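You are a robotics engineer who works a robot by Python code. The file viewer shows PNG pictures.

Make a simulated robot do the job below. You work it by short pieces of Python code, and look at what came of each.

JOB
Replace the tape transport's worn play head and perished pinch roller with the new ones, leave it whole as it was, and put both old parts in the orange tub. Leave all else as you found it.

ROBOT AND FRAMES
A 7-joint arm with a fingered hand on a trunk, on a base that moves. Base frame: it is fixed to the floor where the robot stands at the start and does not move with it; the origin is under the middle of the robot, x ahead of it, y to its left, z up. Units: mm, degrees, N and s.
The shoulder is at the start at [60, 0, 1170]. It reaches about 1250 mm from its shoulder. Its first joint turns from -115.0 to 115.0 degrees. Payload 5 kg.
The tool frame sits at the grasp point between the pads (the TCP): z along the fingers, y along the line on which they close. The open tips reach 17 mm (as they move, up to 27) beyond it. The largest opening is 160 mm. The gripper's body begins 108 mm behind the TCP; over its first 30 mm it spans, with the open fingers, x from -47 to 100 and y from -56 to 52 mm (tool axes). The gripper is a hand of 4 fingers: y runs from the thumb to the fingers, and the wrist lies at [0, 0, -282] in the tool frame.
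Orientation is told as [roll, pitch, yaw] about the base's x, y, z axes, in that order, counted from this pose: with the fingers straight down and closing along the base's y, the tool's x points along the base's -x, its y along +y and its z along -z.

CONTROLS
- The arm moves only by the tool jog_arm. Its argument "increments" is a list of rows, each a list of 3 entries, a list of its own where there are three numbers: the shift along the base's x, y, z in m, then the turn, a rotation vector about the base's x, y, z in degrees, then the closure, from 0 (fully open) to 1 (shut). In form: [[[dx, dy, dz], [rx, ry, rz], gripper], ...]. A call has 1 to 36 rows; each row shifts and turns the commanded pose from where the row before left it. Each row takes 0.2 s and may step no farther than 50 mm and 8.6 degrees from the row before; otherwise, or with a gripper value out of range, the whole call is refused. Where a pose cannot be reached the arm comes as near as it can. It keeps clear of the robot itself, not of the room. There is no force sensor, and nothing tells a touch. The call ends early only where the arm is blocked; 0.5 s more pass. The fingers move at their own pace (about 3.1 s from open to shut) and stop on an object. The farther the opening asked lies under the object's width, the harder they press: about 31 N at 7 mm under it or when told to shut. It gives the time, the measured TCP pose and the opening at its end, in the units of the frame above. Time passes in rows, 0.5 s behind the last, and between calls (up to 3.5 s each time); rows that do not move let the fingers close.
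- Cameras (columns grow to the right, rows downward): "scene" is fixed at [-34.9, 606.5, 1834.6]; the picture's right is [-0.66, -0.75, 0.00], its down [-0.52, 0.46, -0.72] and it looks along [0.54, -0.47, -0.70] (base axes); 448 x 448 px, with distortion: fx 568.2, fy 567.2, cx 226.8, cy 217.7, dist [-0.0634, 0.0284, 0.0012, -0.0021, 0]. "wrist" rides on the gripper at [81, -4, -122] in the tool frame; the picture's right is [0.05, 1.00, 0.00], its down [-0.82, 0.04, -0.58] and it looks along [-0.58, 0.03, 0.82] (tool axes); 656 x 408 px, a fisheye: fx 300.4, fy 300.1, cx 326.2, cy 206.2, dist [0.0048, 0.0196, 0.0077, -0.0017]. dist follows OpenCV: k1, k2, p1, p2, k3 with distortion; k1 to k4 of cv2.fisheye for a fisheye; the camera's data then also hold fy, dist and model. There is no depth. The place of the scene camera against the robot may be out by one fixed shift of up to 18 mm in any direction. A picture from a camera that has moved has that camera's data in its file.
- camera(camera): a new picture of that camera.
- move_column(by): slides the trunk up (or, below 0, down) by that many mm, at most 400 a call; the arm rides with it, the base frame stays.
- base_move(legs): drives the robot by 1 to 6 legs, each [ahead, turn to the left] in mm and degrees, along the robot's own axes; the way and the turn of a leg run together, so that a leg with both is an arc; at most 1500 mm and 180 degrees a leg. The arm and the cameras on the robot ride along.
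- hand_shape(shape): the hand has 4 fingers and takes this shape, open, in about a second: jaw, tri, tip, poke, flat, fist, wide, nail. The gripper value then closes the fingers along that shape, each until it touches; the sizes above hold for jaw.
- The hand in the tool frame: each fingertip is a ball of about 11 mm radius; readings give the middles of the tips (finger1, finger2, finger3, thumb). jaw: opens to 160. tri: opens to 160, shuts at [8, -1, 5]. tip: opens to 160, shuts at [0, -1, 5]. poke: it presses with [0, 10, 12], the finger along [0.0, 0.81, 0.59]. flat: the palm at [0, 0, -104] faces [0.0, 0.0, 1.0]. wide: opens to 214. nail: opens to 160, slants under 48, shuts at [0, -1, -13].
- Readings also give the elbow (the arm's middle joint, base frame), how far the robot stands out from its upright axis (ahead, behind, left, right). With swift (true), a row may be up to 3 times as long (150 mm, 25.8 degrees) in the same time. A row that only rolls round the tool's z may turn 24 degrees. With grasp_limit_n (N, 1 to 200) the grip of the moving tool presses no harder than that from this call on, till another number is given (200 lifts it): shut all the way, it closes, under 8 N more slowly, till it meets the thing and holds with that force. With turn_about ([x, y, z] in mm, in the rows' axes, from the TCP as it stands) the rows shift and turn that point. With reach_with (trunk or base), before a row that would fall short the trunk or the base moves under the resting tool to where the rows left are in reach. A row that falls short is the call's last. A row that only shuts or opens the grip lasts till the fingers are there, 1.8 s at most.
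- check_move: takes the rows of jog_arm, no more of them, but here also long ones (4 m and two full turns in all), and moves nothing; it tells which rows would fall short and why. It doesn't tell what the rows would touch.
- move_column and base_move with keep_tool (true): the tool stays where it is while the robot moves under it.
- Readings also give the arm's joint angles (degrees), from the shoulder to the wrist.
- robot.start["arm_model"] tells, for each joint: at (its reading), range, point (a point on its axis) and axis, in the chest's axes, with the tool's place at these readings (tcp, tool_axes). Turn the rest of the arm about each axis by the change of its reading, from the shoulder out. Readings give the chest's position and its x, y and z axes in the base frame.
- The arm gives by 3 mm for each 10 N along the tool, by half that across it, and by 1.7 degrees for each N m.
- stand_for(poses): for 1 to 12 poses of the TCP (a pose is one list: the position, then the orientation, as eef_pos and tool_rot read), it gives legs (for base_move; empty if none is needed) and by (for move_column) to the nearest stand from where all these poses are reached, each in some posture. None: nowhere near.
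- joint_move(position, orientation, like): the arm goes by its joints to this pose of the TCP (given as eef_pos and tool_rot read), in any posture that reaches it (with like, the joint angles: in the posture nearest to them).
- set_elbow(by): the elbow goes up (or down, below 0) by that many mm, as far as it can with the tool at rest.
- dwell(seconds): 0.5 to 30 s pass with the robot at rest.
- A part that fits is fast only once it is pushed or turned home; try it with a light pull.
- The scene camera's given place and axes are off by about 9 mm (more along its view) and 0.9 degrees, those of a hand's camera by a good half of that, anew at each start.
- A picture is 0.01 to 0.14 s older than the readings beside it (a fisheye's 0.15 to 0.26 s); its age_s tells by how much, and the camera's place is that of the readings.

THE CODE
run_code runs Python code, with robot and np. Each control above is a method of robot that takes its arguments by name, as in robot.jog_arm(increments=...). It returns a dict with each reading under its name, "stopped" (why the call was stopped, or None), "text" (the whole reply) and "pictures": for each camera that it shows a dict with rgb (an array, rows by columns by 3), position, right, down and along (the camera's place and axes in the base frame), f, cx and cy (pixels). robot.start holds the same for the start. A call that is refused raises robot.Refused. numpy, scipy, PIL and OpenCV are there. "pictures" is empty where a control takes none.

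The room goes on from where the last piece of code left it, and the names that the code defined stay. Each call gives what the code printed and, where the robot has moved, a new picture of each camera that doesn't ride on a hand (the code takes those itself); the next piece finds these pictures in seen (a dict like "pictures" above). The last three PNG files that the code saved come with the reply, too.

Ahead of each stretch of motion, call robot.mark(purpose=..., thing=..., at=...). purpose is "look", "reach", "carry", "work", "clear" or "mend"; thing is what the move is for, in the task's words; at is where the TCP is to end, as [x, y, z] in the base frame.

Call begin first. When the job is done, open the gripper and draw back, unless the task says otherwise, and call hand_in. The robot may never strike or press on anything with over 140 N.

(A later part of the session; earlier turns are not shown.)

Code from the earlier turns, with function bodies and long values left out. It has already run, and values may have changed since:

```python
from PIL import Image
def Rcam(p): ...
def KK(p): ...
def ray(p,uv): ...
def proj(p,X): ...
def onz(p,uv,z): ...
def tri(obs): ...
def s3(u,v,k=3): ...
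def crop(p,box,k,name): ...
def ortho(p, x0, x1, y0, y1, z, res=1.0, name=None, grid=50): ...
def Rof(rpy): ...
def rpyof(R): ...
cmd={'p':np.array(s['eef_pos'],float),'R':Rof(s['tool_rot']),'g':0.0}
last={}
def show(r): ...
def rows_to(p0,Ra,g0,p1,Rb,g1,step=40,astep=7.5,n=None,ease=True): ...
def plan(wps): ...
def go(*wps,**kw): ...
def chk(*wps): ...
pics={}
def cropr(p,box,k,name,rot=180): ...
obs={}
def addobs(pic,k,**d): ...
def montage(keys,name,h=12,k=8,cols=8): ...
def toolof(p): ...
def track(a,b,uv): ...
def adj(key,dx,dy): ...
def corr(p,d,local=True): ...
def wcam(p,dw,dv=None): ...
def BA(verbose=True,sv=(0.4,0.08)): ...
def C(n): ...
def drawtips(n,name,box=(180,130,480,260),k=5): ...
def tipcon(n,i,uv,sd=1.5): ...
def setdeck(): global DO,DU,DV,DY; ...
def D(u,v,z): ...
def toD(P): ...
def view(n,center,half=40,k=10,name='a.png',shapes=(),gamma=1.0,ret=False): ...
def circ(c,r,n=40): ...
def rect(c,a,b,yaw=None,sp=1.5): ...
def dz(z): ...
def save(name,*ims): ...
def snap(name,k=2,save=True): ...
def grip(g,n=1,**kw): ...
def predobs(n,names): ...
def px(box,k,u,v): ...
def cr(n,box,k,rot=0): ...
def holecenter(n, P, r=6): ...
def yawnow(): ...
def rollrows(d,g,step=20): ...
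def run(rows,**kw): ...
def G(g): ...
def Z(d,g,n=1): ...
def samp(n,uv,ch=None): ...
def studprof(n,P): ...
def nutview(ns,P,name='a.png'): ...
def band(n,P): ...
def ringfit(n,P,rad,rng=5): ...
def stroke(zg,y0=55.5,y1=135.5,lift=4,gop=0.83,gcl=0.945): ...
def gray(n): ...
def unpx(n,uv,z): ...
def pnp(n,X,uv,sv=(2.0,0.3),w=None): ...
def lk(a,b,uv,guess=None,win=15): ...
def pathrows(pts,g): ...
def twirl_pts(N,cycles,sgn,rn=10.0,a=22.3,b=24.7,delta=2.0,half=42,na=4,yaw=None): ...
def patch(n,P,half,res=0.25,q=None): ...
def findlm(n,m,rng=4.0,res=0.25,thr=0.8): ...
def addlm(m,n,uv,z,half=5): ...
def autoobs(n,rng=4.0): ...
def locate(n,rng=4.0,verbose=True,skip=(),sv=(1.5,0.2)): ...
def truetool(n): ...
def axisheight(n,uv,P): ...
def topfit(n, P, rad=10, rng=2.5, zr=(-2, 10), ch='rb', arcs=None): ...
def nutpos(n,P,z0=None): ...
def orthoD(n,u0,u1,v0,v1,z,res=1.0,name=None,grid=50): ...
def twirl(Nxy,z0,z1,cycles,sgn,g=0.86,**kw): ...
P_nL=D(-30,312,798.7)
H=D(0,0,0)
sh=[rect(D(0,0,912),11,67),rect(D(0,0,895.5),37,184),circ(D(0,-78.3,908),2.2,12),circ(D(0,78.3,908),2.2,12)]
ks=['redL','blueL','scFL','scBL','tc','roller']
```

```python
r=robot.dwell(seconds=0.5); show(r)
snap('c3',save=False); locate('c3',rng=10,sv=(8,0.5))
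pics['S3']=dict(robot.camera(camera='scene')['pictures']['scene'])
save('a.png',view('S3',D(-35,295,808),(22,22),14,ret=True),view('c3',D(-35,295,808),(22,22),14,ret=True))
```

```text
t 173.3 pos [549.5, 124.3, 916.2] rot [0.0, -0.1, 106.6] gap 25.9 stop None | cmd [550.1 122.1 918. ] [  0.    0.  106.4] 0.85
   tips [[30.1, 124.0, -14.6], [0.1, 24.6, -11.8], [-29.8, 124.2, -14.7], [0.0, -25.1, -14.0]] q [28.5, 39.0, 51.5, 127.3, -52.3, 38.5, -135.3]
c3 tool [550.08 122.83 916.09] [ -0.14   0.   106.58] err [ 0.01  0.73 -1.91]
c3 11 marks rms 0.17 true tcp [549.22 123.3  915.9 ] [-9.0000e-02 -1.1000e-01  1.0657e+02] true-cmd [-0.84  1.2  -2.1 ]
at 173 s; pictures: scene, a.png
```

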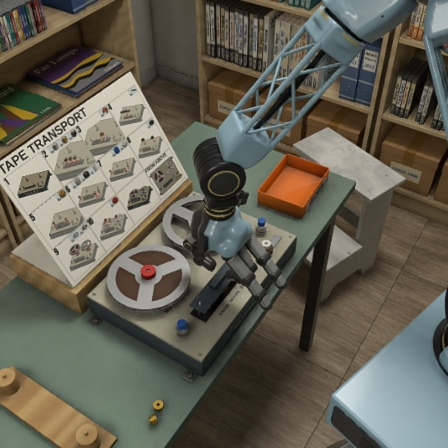

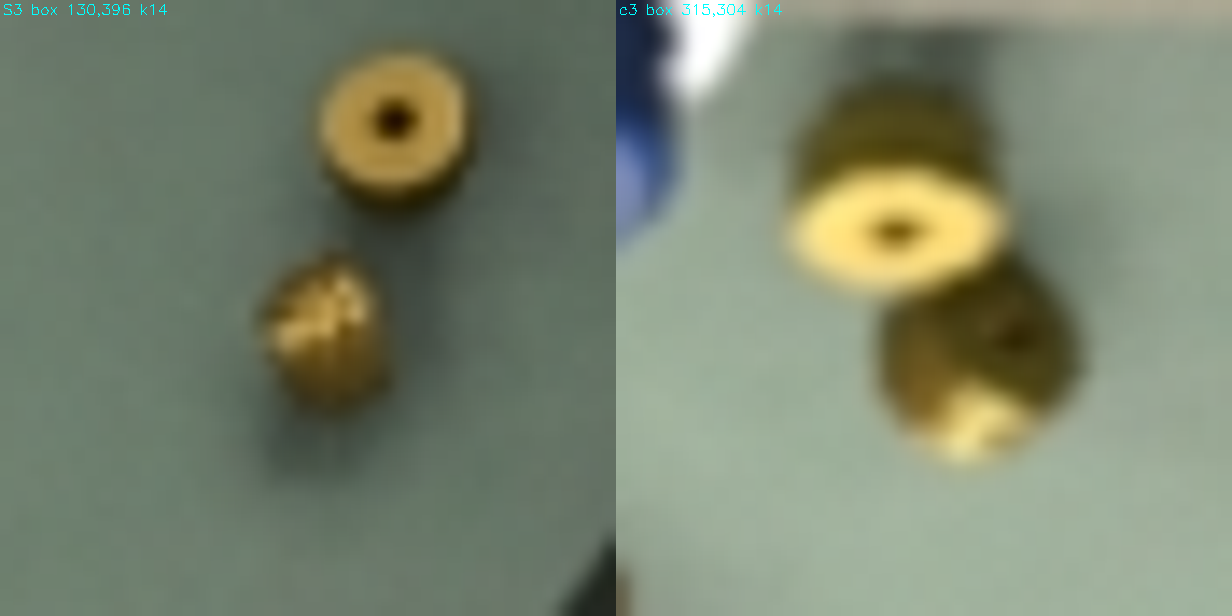

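```python
r=go(dict(p=H+np.array([0.4,-0.5,901]),g=0.865,n=4,ease=False),dict(p=H+np.array([0.4,-0.5,895.6]),n=3,ease=False))
r=run(G(1.0),grasp_limit_n=20)
snap('c4'); locate('c4')
view('c4',D(0,-10,905),(60,150),4,'a.png',shapes=sh,gamma=.8)
```

```text
t 175.1 pos [549.5, 121.0, 893.2] rot [0.0, -0.1, 106.6] gap 22.0 stop None | cmd [550.5 121.6 895.6] [  0.    0.  106.4] 0.865
   tips [[29.9, 125.2, -15.4], [-0.4, 21.2, -12.1], [-29.5, 121.5, -12.0], [-0.2, -24.4, -14.1]] q [26.5, 40.7, 48.7, 127.4, -55.1, 36.7, -133.2]
t 176.5 pos [549.5, 120.8, 893.2] rot [0.0, -0.1, 106.6] gap 11.1 stop None | cmd [550.5 121.6 895.6] [  0.    0.  106.4] 1.0
   tips [[29.6, 111.2, -4.6], [-0.6, 15.3, -13.6], [-28.9, 108.0, -0.9], [0.4, -17.6, -15.4]] q [26.5, 40.7, 48.7, 127.4, -55.1, 36.6, -133.2]
c4 tool [549.52 121.09 893.98] [-2.0000e-02 -6.0000e-02  1.0658e+02] err [-0.95 -0.51 -1.62]
c4 9 marks rms 0.22 true tcp [549.44 121.66 893.49] [-9.0000e-02 -6.0000e-02  1.0657e+02] true-cmd [-1.03  0.06 -2.11]
at 176 s; pictures: scene, c4.png, a.png
```

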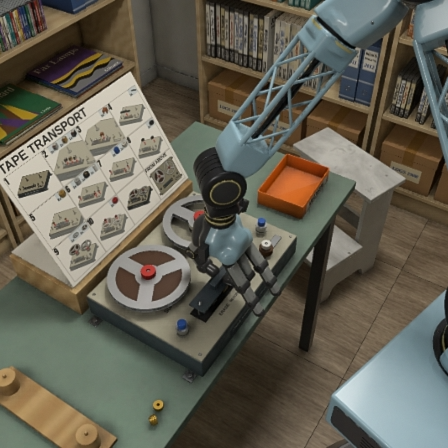

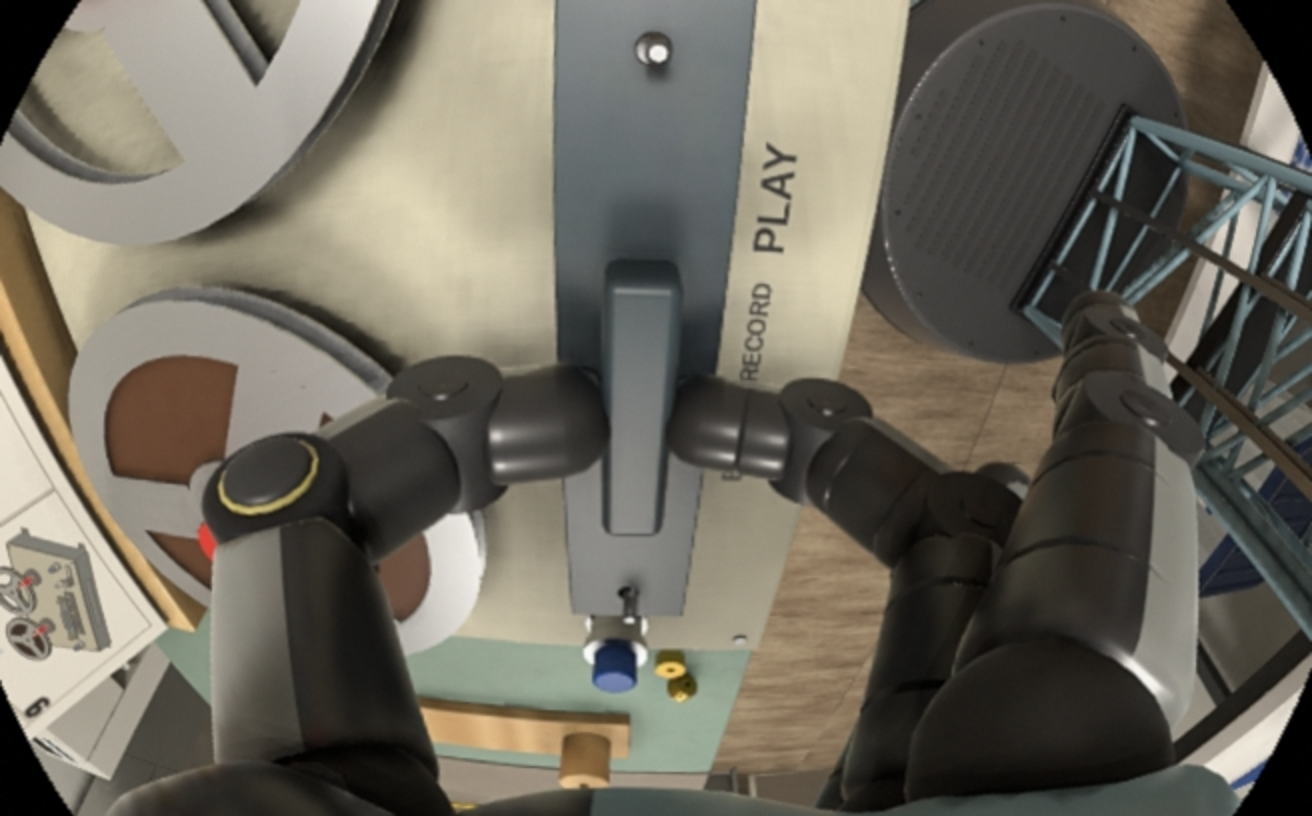

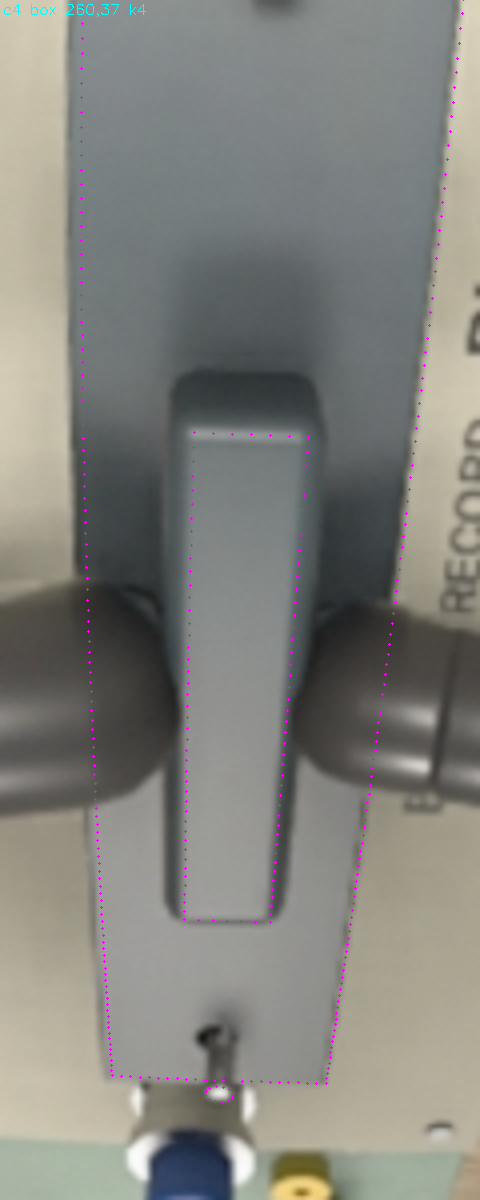

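```python
P_cv=D(-42,455,800)
robot.mark(purpose='carry',thing='head cover to the table',at=list(P_cv))
r=go(dict(p=cmd['p']-0.9*DU+dz(5),n=2,ease=False),dict(p=cmd['p']-0.9*DU+dz(24),n=4,ease=False))
snap('c5'); locate('c5')
```

```text
t 178.0 pos [549.4, 121.7, 919.3] rot [-0.1, -0.1, 106.6] gap 10.8 stop None | cmd [549.6 121.3 919.6] [  0.    0.  106.4] 1.0
   tips [[30.2, 99.8, 2.5], [1.1, 14.8, -12.3], [-30.1, 103.7, 2.2], [0.4, -17.6, -15.4]] q [28.8, 38.7, 51.7, 127.3, -51.9, 38.6, -135.8]
c5 tool [548.78 121.1  918.57] [-2.0000e-02 -5.0000e-02  1.0653e+02] err [-0.82 -0.24 -1.03]
c5 10 marks rms 0.22 true tcp [549.38 120.96 914.93] [-1.1000e-01 -8.0000e-02  1.0662e+02] true-cmd [-0.22 -0.38 -4.67]
at 178 s; pictures: scene, c5.png
```

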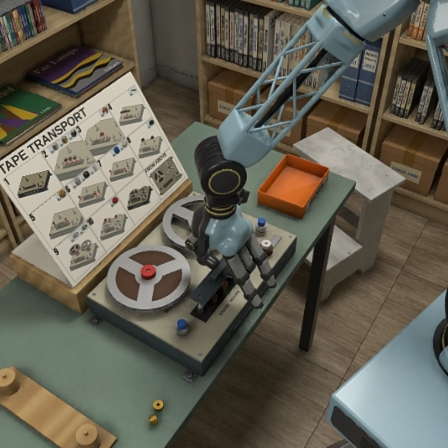

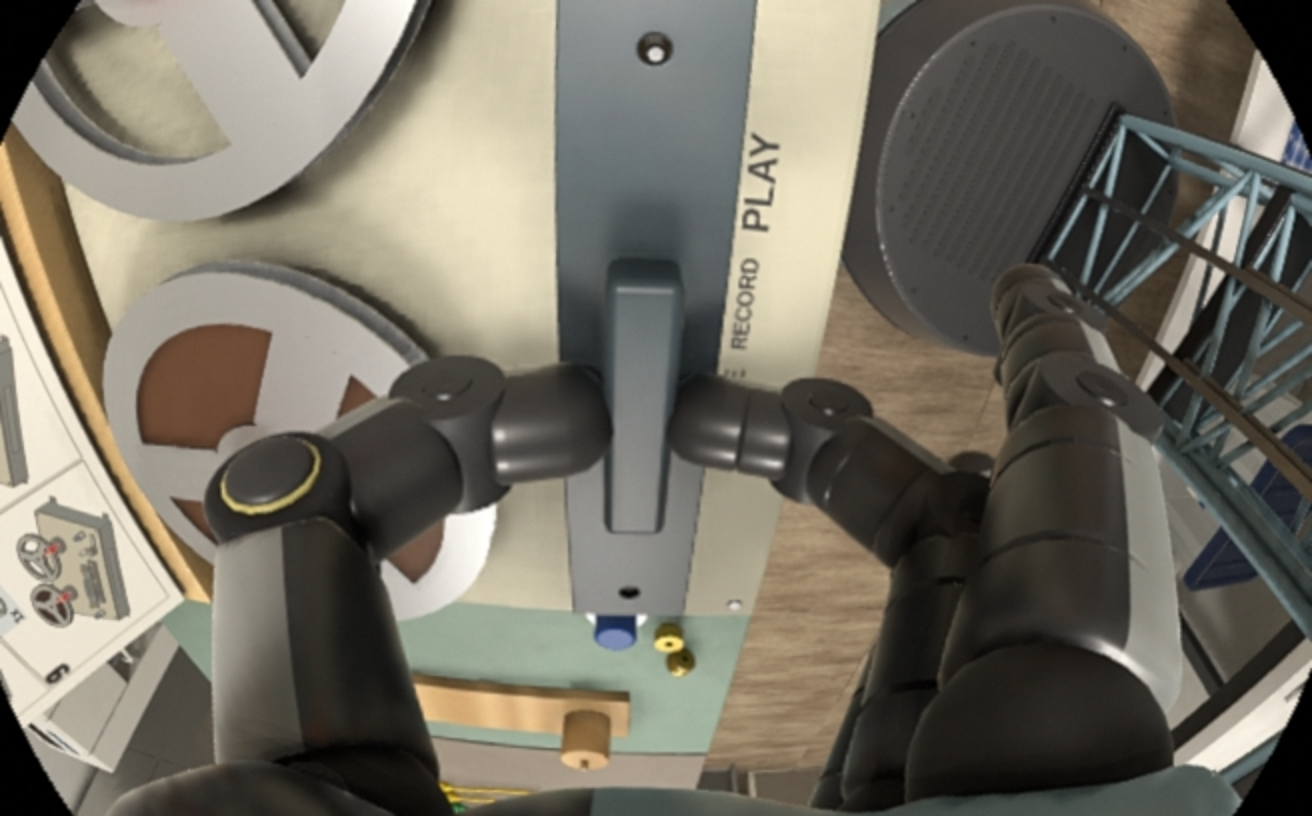

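```python
P_cv=D(-44,457,801)
r=go(dict(p=D(-2,15,932),n=1),dict(p=D(-40,400,925),n=9,ease=False),dict(p=D(-44,448,885),n=2,ease=False),dict(p=D(-44,457,850),n=1),dict(p=D(-44,457,824),n=3,ease=False),dict(n=2))
snap('c6')
```

```text
t 181.8 pos [378.9, 549.6, 822.3] rot [0.0, -0.1, 106.6] gap 10.8 stop None | cmd [379.5 548.3 824. ] [  0.    0.  106.4] 1.0
   tips [[29.8, 98.7, 3.2], [0.3, 15.6, -13.4], [-30.1, 103.7, 2.2], [0.4, -17.6, -15.4]] q [-27.9, 54.9, 42.8, 107.5, -56.6, 41.8, -92.2]
c6 tool [377.98 548.47 822.24] [ 4.0000e-02 -2.0000e-02  1.0659e+02] err [-1.51  0.12 -1.76]
at 182 s; pictures: scene, c6.png
```

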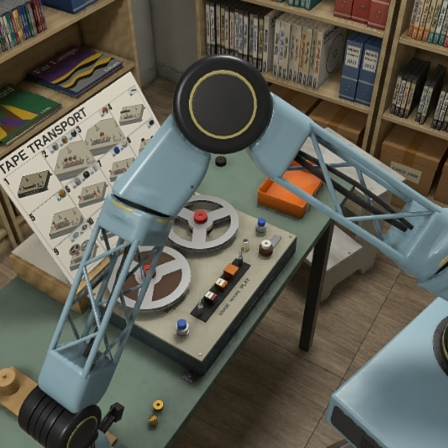

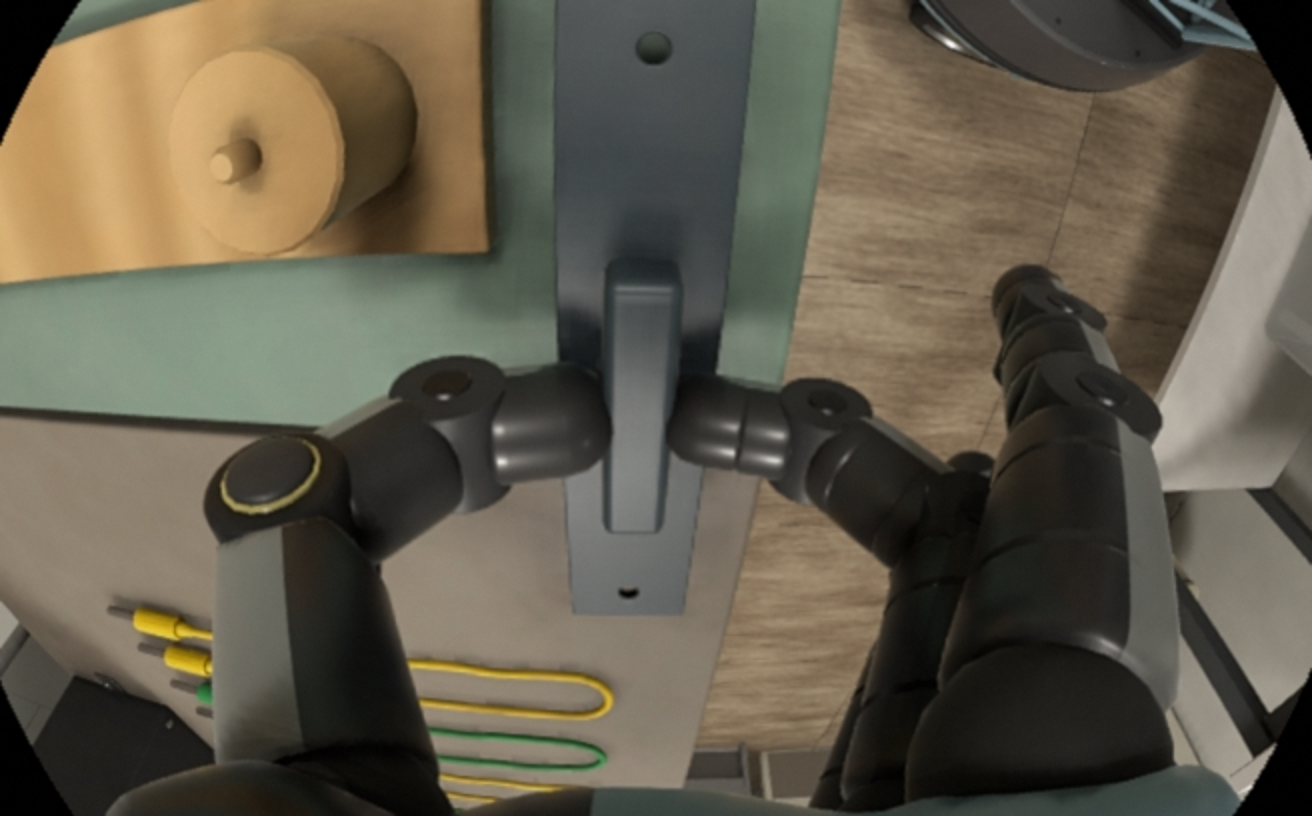

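```python
for uv,z in [((488,250),811),((300,257),811),((300,428),800.5),((10,410),800.5),((838,3),800.5),((790,340),800.5),((752,490),800.5),((690,775),800.5)]: print(uv,np.round(toD(unpx('c6',s3(*uv,2),z)),1))
for uv in [(738,740),(729,785)]: print(uv,np.round(toD(unpx('n5',s3(*uv,2),800.5)),1))
Image.fromarray(pics['l2']['rgb']).crop((250,330,420,408)).resize((1190,546),Image.BICUBIC).save('a.png')
Image.fromarray(pics['w1']['rgb']).crop((520,20,656,220)).resize((680,1000),Image.BICUBIC).save('b.png')
```

```text
(488, 250) [ -6.4 427.5 811. ]
(300, 257) [ 46.6 428.2 811. ]
(300, 428) [ 70.9 493.6 800.5]
(10, 410) [247.3 494.5 800.5]
(838, 3) [-85.7 363.6 800.5]
(790, 340) [-86.6 454.2 800.5]
(752, 490) [-84.2 511.1 800.5]
(690, 775) [-89.6 772.5 800.5]
(738, 740) [-86.1 514.3 800.5]
(729, 785) [-92.3 582.9 800.5]
at 182 s; pictures: a.png, b.png
```

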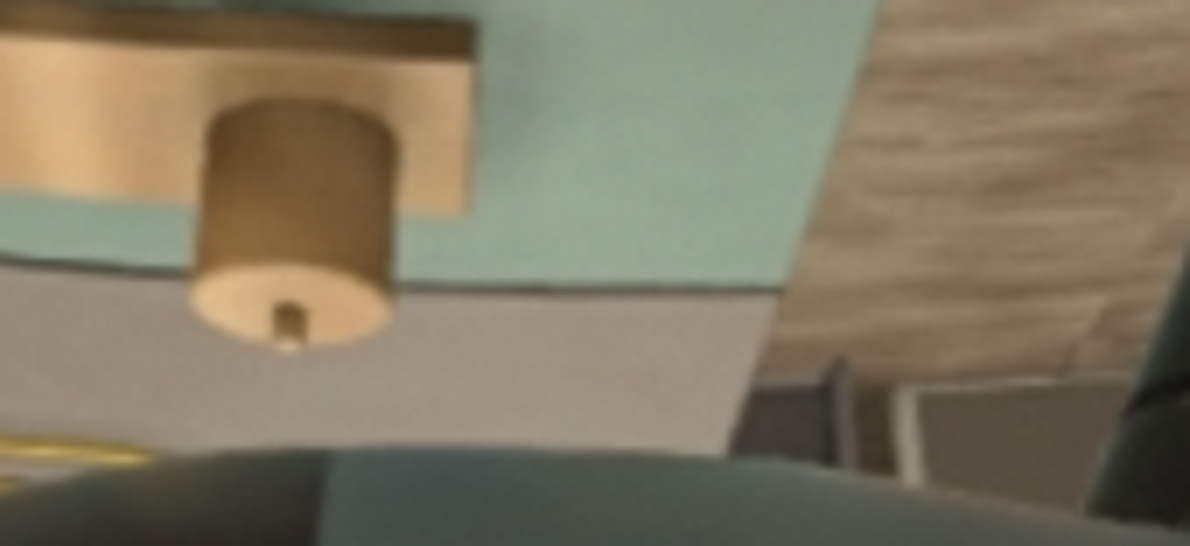

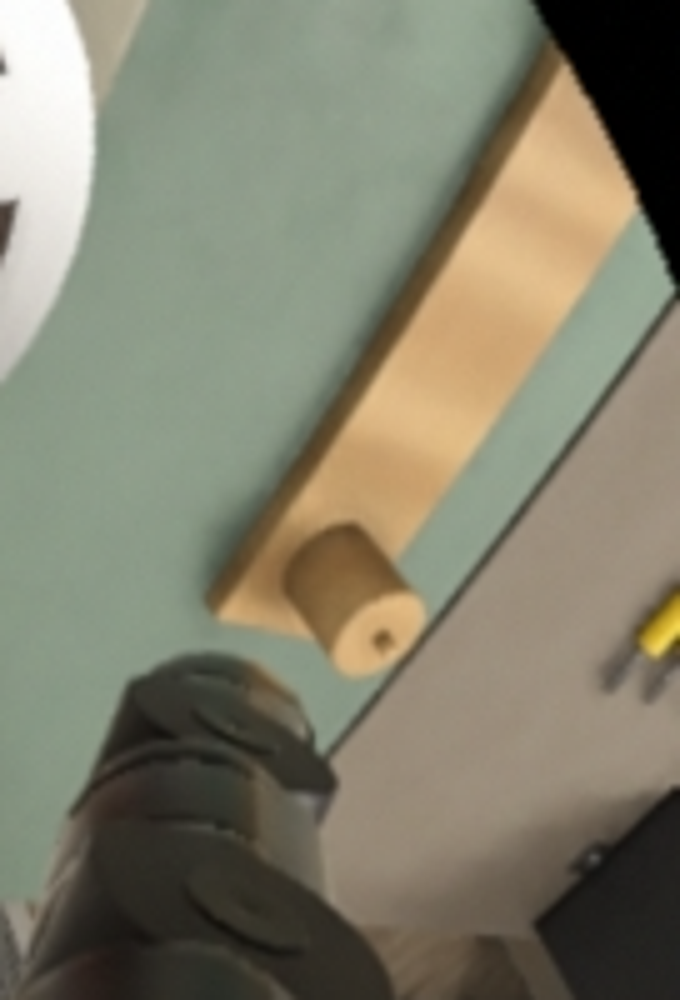

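```python
P_cv=D(-44,452,801.5)
r=go(dict(p=D(-44,452,809),n=3,ease=False),dict(p=P_cv,n=3,ease=False),dict(n=1))
snap('c7',save=False)
robot.mark(purpose='clear',thing='head cover on the table',at=list(P_cv+dz(35)))
r=run(G(0.9)+G(0.82)); snap('c8',save=False)
save('a.png',*[cr(n,(250,0,400,330),3) for n in ['c6','c7','c8']])
```

```text
t 183.4 pos [380.1, 545.1, 802.4] rot [0.0, -0.2, 106.6] gap 11.1 stop None | cmd [380.9 543.5 801.5] [  0.    0.  106.4] 1.0
   tips [[29.8, 98.7, 3.2], [0.3, 15.6, -13.4], [-30.1, 103.7, 2.2], [0.4, -17.6, -15.4]] q [-28.4, 56.3, 41.2, 107.6, -58.1, 40.1, -91.4]
c7 tool [380.35 544.29 801.18] [ 2.0000e-02 -5.0000e-02  1.0648e+02] err [-0.55  0.74 -0.32]
t 185.2 pos [379.8, 545.5, 802.4] rot [-0.2, 0.0, 106.6] gap 32.7 stop None | cmd [380.9 543.5 801.5] [  0.    0.  106.4] 0.82
   tips [[30.0, 125.0, -15.1], [-0.1, 26.4, -11.1], [-29.8, 122.7, -12.4], [-0.2, -29.8, -13.5]] q [-28.6, 56.1, 41.0, 107.7, -58.3, 39.9, -91.0]
c8 tool [380.07 545.1  802.11] [-1.9000e-01 -2.0000e-02  1.0659e+02] err [-0.83  1.56  0.61]
at 185 s; pictures: scene, a.png
```

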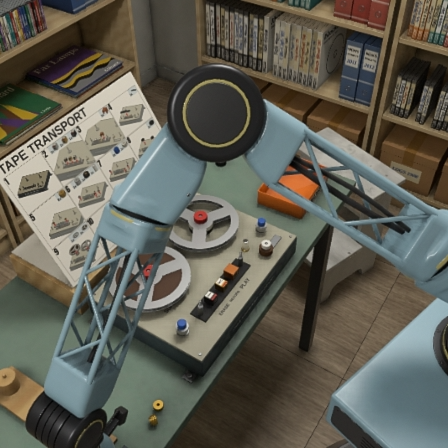

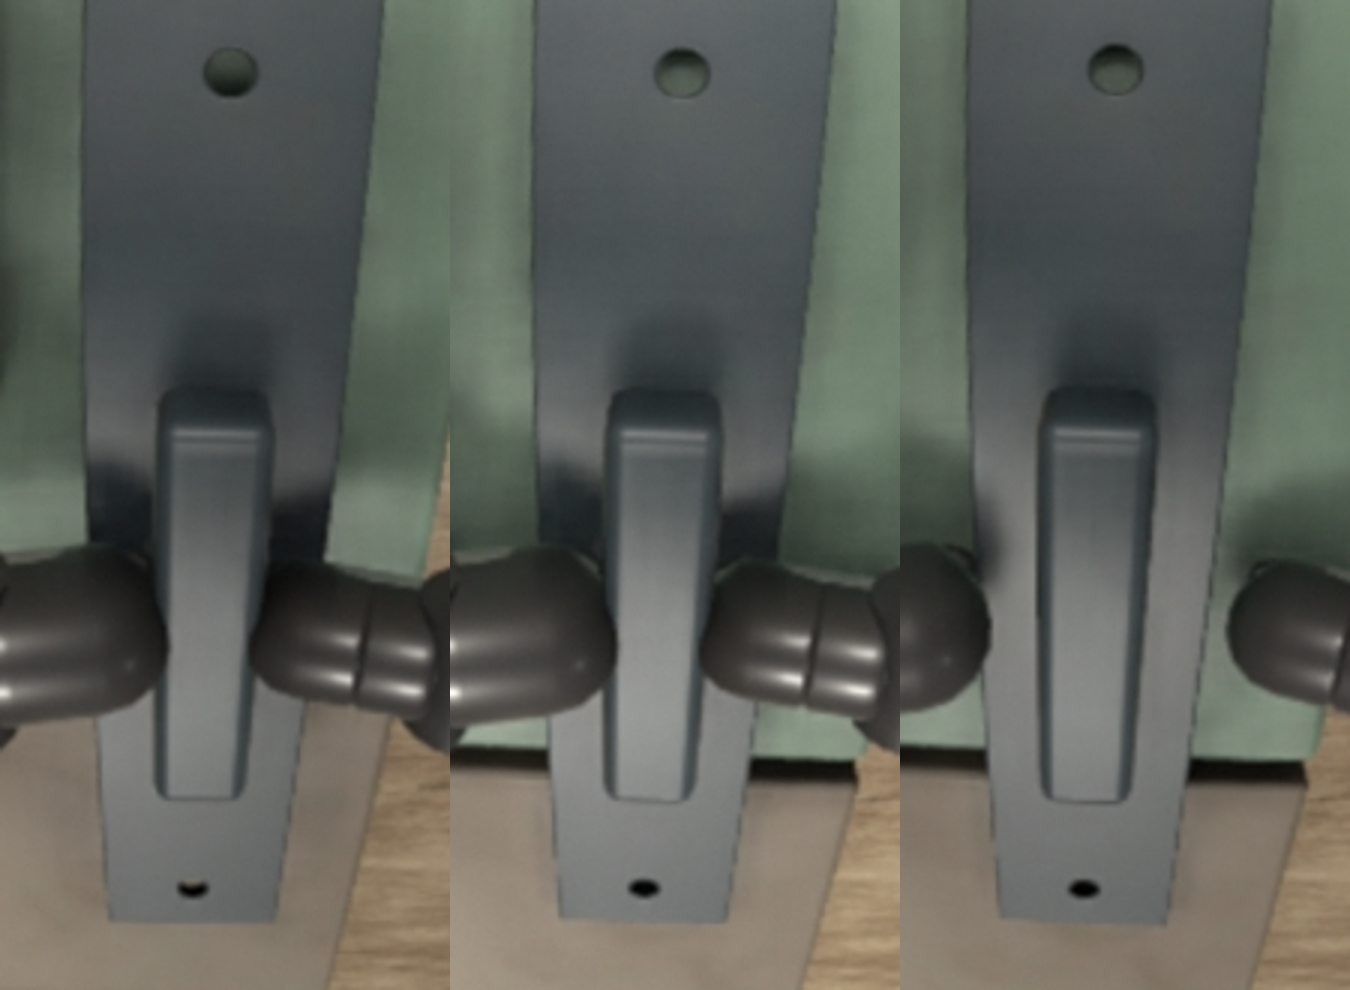

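```python
r=go(dict(p=P_cv+dz(24),n=4,ease=False))
robot.mark(purpose='mend',thing='brass nut that tipped onto its rim',at=list(D(-40,297,815)))
r=go(dict(p=D(-42,440,842),n=1),dict(p=D(-40,362,842),n=4),dict(n=3))
snap('m1')
save('a.png',view('m1',D(-38,290,810),(50,70),8,gamma=.8,ret=True))
```

```text
t 186.4 pos [380.9, 544.2, 823.7] rot [-0.1, 0.1, 106.7] gap 29.6 stop None | cmd [380.9 543.5 825.5] [  0.    0.  106.4] 0.82
   tips [[29.3, 124.1, -13.7], [0.4, 25.3, -10.4], [-29.8, 122.7, -12.4], [0.8, -27.0, -14.5]] q [-27.5, 54.4, 42.7, 108.1, -56.4, 41.4, -92.4]
t 188.8 pos [409.8, 459.8, 839.2] rot [-0.1, 0.1, 106.5] gap 29.8 stop None | cmd [410.  458.3 842. ] [  0.    0.  106.4] 0.82
   tips [[29.3, 124.1, -13.7], [0.4, 25.3, -10.4], [-29.8, 122.7, -12.4], [0.8, -27.0, -14.5]] q [-18.4, 49.5, 43.2, 116.7, -57.5, 38.1, -95.8]
m1 tool [410.16 458.84 839.97] [-6.0000e-02 -1.2000e-01  1.0657e+02] err [ 0.14  0.54 -2.03]
at 189 s; pictures: scene, m1.png, a.png
```

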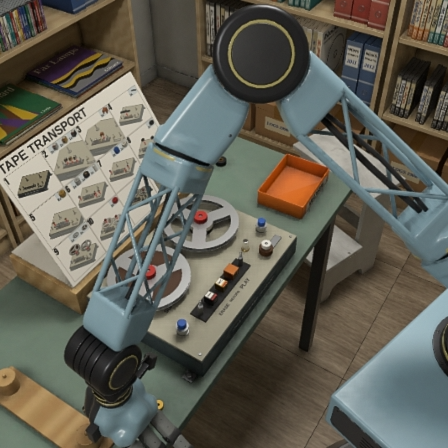

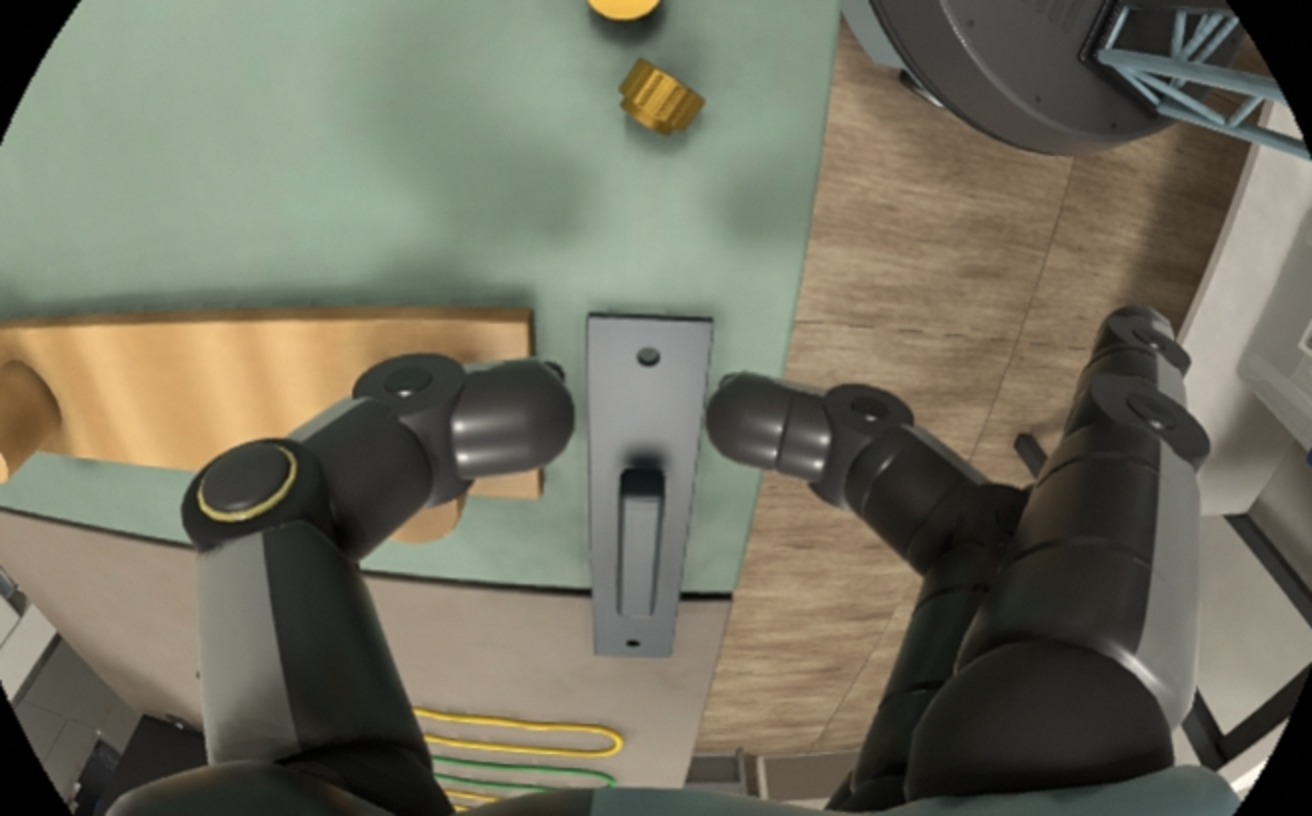

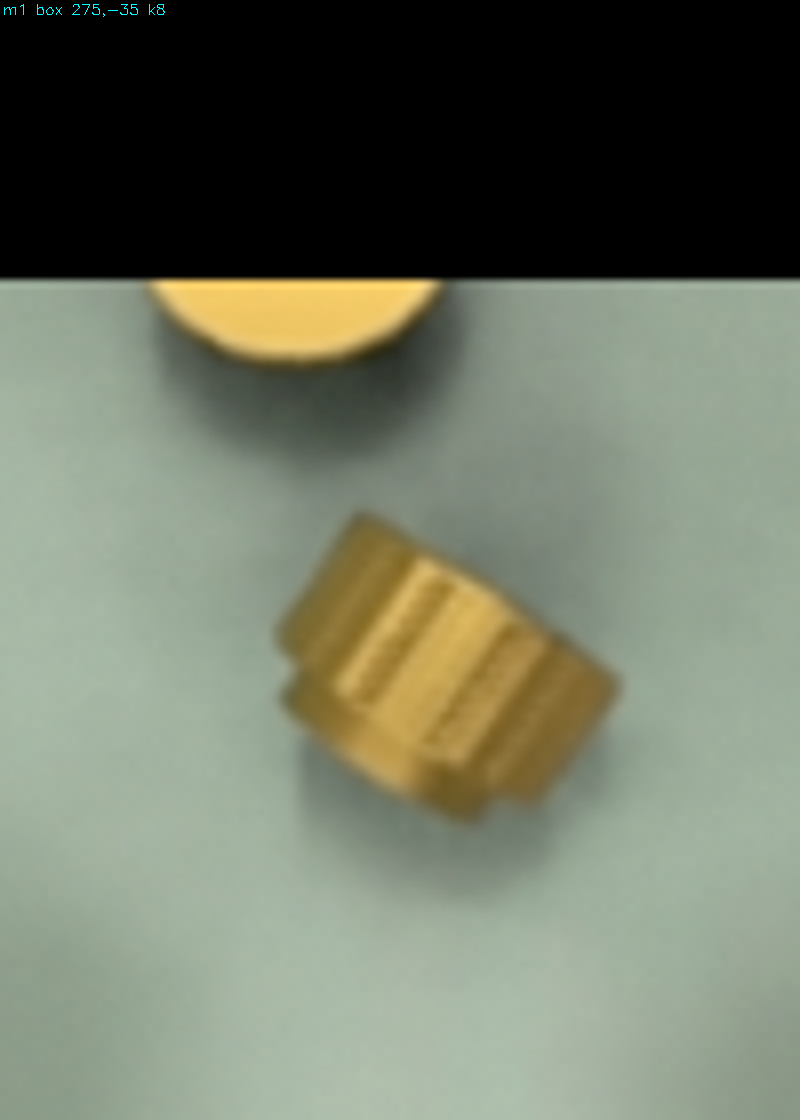

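```python
a=unpx('m1',px((275,-35),8,492,598),810.5); b=unpx('m1',px((275,-35),8,378,760),810.5); print(toD(a),toD(b),np.degrees(np.arctan2(*(toD(b)-toD(a))[[1,0]])))
robot.mark(purpose='reach',thing='copper shield over the play head',at=list(D(0,-38,875)))
r=go(dict(p=D(-38,330,880),n=2,ease=False),dict(p=D(-30,250,925),n=2,ease=False),dict(p=D(-3,70,935),g=0.75,n=4,ease=False),dict(p=D(0,30,930),n=3),dict(n=3))
snap('h1'); locate('h1',rng=6)
```

```text
[-43.44988009 291.93664453 810.5       ] [-37.03607452 302.6902341  810.5       ] 59.186716173133796
t 192.1 pos [542.1, 151.2, 927.2] rot [-0.1, 0.1, 106.5] gap 37.4 stop None | cmd [541.6 150.9 930. ] [  0.    0.  106.4] 0.75
   tips [[29.3, 124.1, -13.7], [0.1, 31.3, -10.6], [-29.8, 122.7, -12.4], [-0.2, -31.9, -13.9]] q [26.1, 37.9, 52.8, 127.1, -50.3, 39.4, -133.7]
h1 tool [542.31 149.72 927.31] [-7.0000e-02  6.0000e-02  1.0649e+02] err [ 0.66 -1.16 -2.69]
h1 14 marks rms 0.18 true tcp [542.19 151.2  928.31] [-6.0000e-02 -2.0000e-02  1.0659e+02] true-cmd [ 0.55  0.32 -1.69]
at 192 s; pictures: scene, h1.png
```

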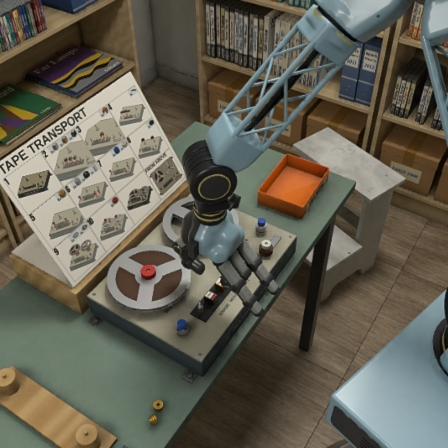

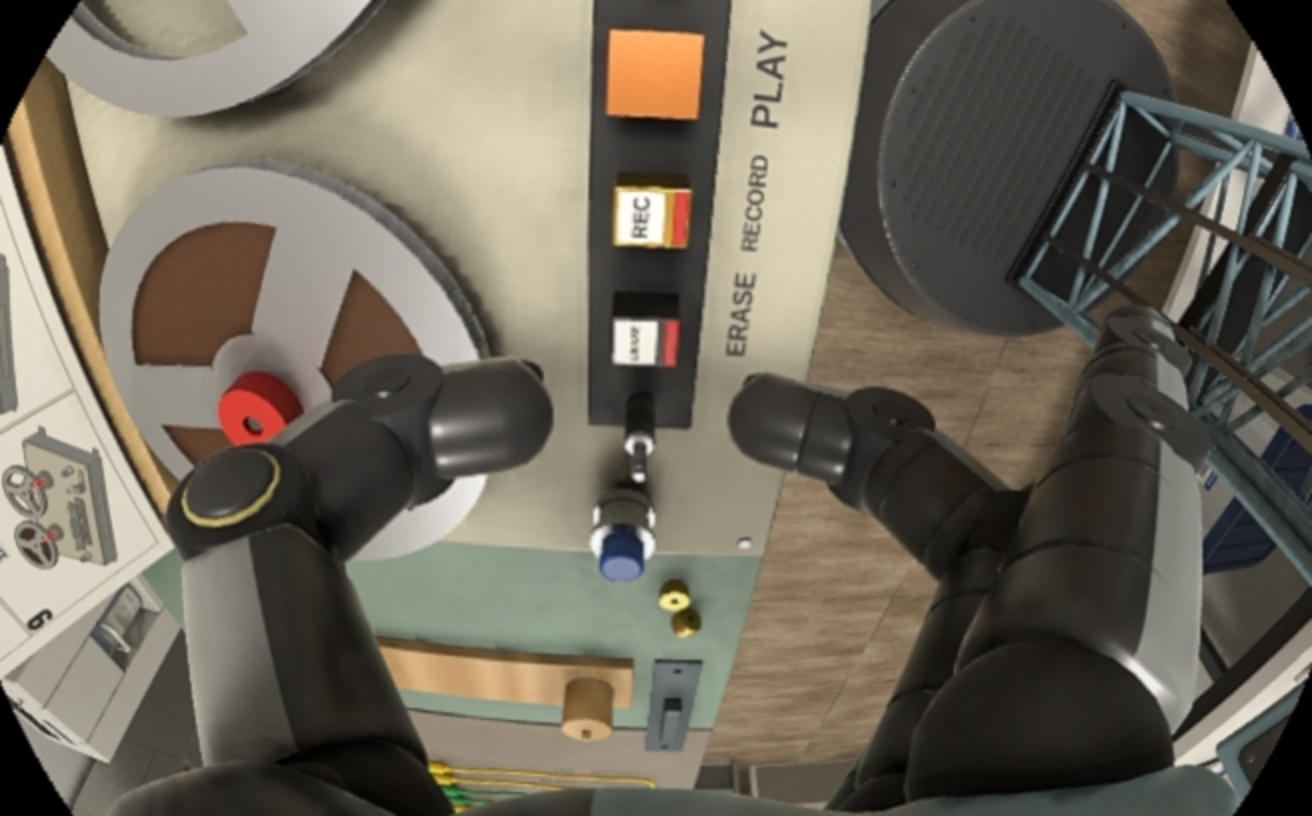

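```python
r=go(dict(p=D(0,-40,908),n=4),dict(n=2))
snap('h2'); locate('h2',rng=6)
save('a.png',cr('h1',(290,5,365,130),8),cr('h2',(280,130,365,260),8))
```

```text
t 193.6 pos [561.9, 84.2, 906.3] rot [-0.1, 0.0, 106.5] gap 37.4 stop None | cmd [561.3  83.7 908. ] [  0.    0.  106.4] 0.75
   tips [[29.3, 124.1, -13.7], [0.1, 31.3, -10.6], [-29.8, 122.7, -12.4], [-0.2, -31.9, -13.9]] q [31.9, 39.8, 50.1, 126.7, -52.9, 37.9, -139.7]
h2 tool [561.8   85.07 906.24] [-5.000e-02 -1.700e-01  1.065e+02] err [ 0.5   1.36 -1.76]
h2 11 marks rms 0.13 true tcp [562.    84.64 907.46] [-3.0000e-02 -1.8000e-01  1.0656e+02] true-cmd [ 0.7   0.94 -0.54]
at 194 s; pictures: scene, h2.png, a.png
```

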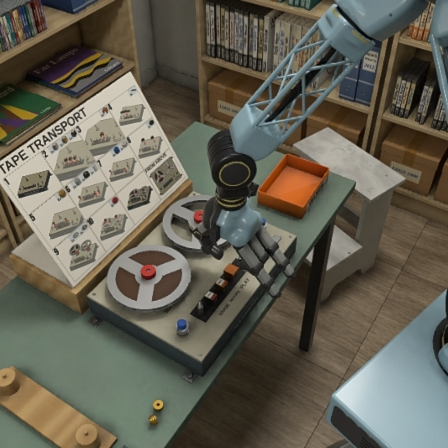

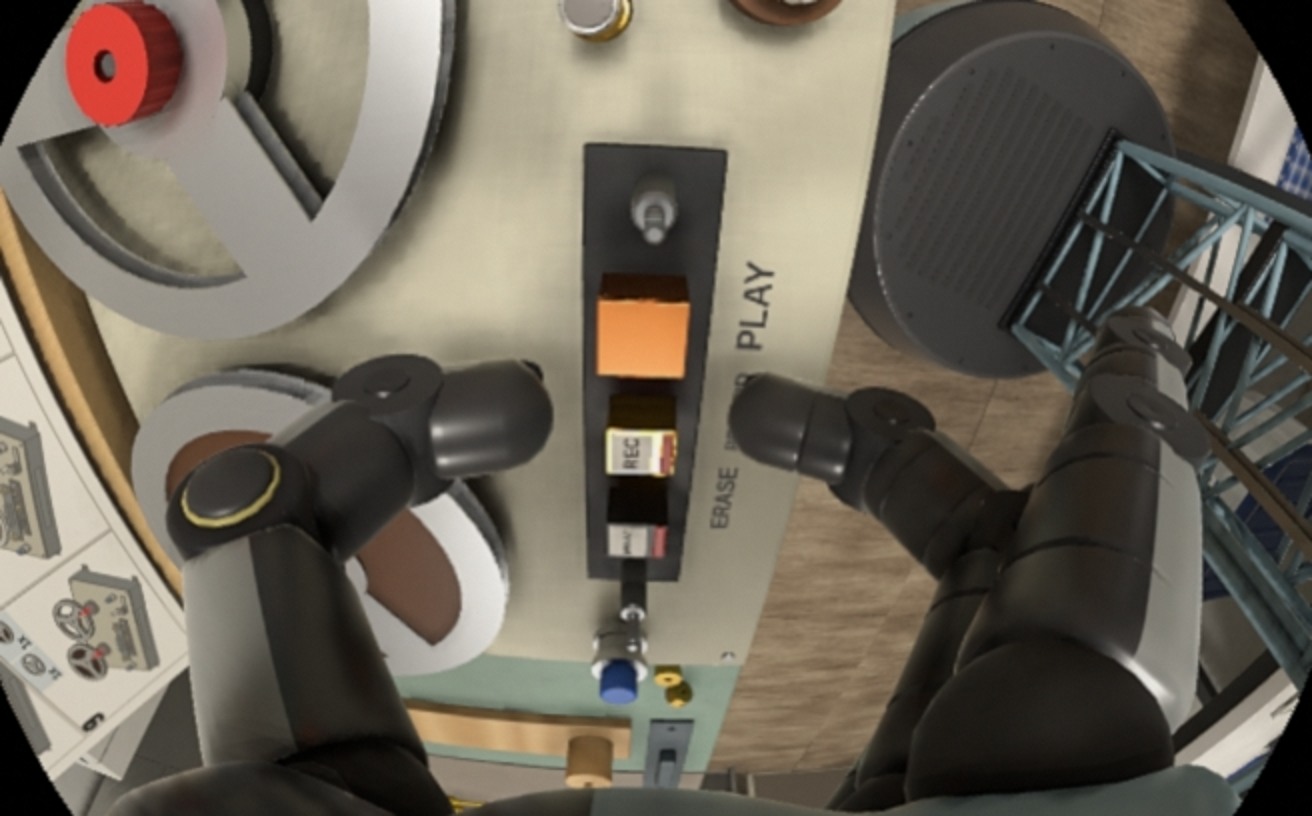

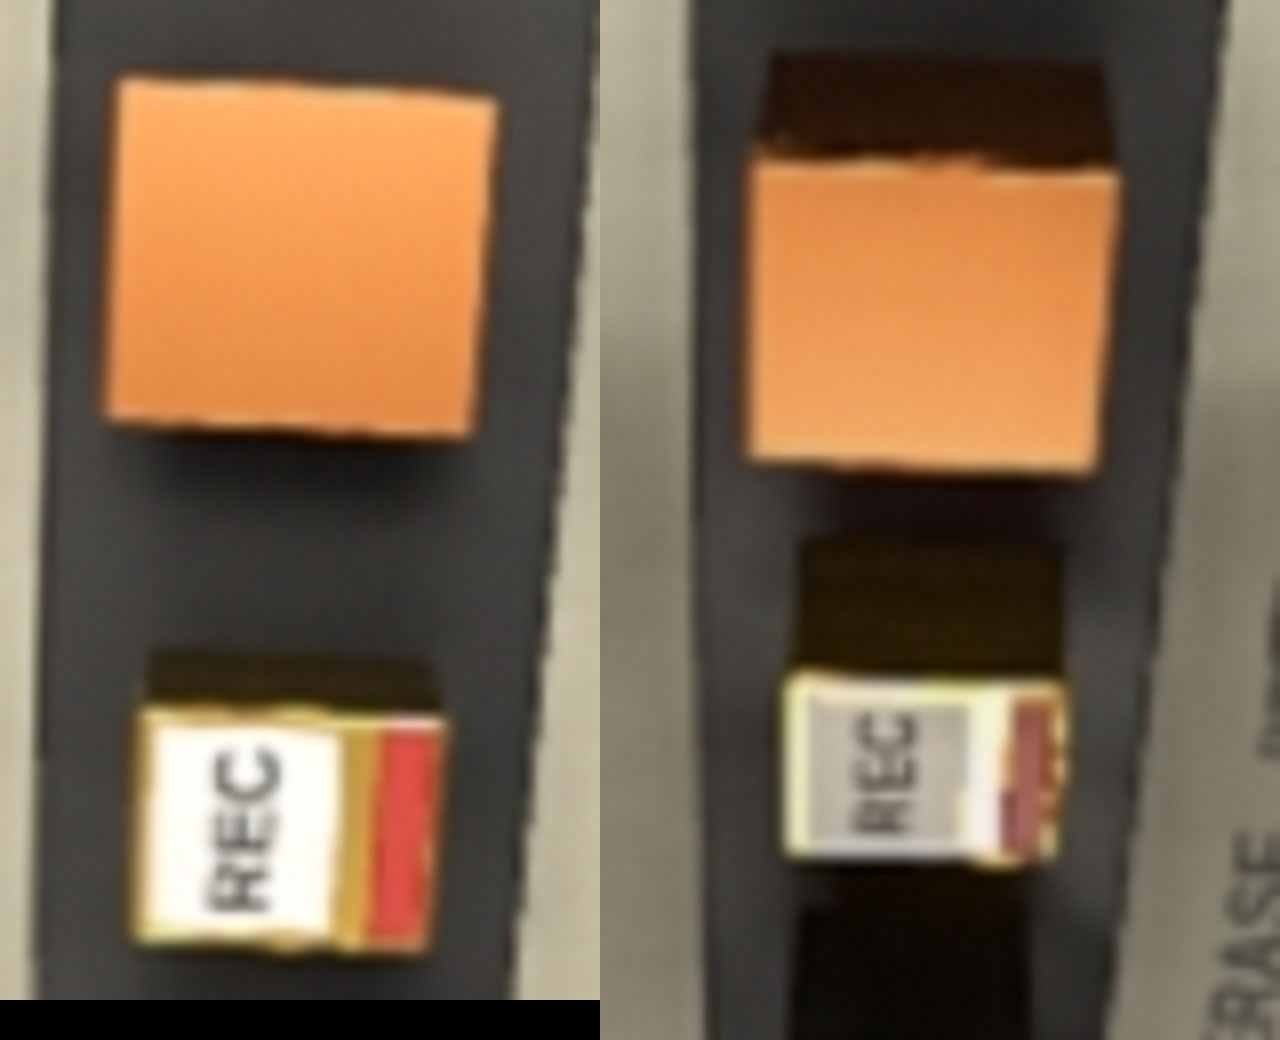

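```python
def tri2(*ob): 
    X,e=tri([(C(n),uv) for n,uv in ob]); return np.round(toD(X),1),np.abs(e).max()
b1=(290,5); b2=(280,130)
for nm,a,b in [('sh RB',(119,77),(752,157)),('sh RF',(499,98),(1121,173)),('sh LB',(106,420),(748,461)),('sh LF',(472,438),(1097,472)),('rec RB',(139,707),(783,674)),('rec RF',(448,717),(1070,680)),('rec LB',(131,945),(783,860)),('rec LF',(429,953),(1057,868)),('rec bot B',(152,651),(803,537)),('rec bot F',(431,660),(1061,545))]:
    print(nm,tri2(('h1',px(b1,8,*a)),('h2',px(b2,8,b[0]-600,b[1]))))
for uv in [(772,52),(1105,65)]:
    print([ (z,np.round(toD(unpx('h2',px(b2,8,uv[0]-600,uv[1]),z)),1)) for z in (863,866,869)])
print('stud R',tri2(('h2',s3(653,233,2)),('c4',s3(657,52,2))), 'stud L',tri2(('h1',s3(638,475,2)),('c3',proj(C('c3'),D(0,78.3,908)))))
```

```text
sh RB (array([ 13.6, -52.6, 887. ]), np.float64(0.1))
sh RF (array([-10.9, -52.6, 886.9]), np.float64(0.1))
sh LB (array([ 13.6, -29.2, 887.6]), np.float64(0.2))
sh LF (array([-11. , -29.2, 887.1]), np.float64(0.2))
rec RB (array([ 11. ,  -8.2, 884.6]), np.float64(0.4))
rec RF (array([-10.9,  -8.6, 884.4]), np.float64(0.1))
rec LB (array([ 10.9,   9.4, 886.3]), np.float64(0.2))
rec LF (array([-11. ,   8.7, 886.7]), np.float64(0.2))
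rec bot B (array([ 10.8,  -8.2, 865.5]), np.float64(0.1))
rec bot F (array([-10.8,  -8.6, 865.8]), np.float64(0.1))
[(863, array([ 13.9, -50.4, 863. ])), (866, array([ 13.7, -51.6, 866. ])), (869, array([ 13.6, -52.9, 869. ]))]
[(863, array([-11.2, -50.6, 863. ])), (866, array([-10.9, -51.8, 866. ])), (869, array([-10.7, -53. , 869. ]))]
stud R (array([ 3.000e-01, -7.820e+01,  9.069e+02]), np.float64(0.3)) stud L (array([1.000e-01, 7.500e+01, 9.108e+02]), np.float64(0.2))
at 194 s; pictures: none, as the robot has not moved
```

```python
pics['S4']=dict(robot.camera(camera='scene')['pictures']['scene'])
def box(c,a,b,z0,z1,yaw=None): 
    yaw_=DY if yaw is None else yaw; U=np.array([np.cos(np.radians(yaw_)),np.sin(np.radians(yaw_)),0]);V=np.array([-U[1],U[0],0]); c=np.array(c,float)*[1,1,0]
    return [rect(c+dz(z0),a,b,yaw),rect(c+dz(z1),a,b,yaw)]+[np.linspace(c+i*a/2*U+j*b/2*V+dz(z0),c+i*a/2*U+j*b/2*V+dz(z1),10) for i in(-1,1) for j in(-1,1)]
save('a.png',view('S4',D(0,-30,878),(20,20),18,gamma=.55,ret=True),cr('w1',(258,338,280,360),32,180))
save('b.png',view('w0',D(-11,-41,878),(20,20),18,gamma=.5,ret=True,shapes=box(D(1.3,-40.9,0),24.6,23.4,868.5,887.2)),view('w17',D(-11,-41,878),(30,30),12,gamma=.5,ret=True))
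```

```text
at 194 s; pictures: a.png, b.png
```

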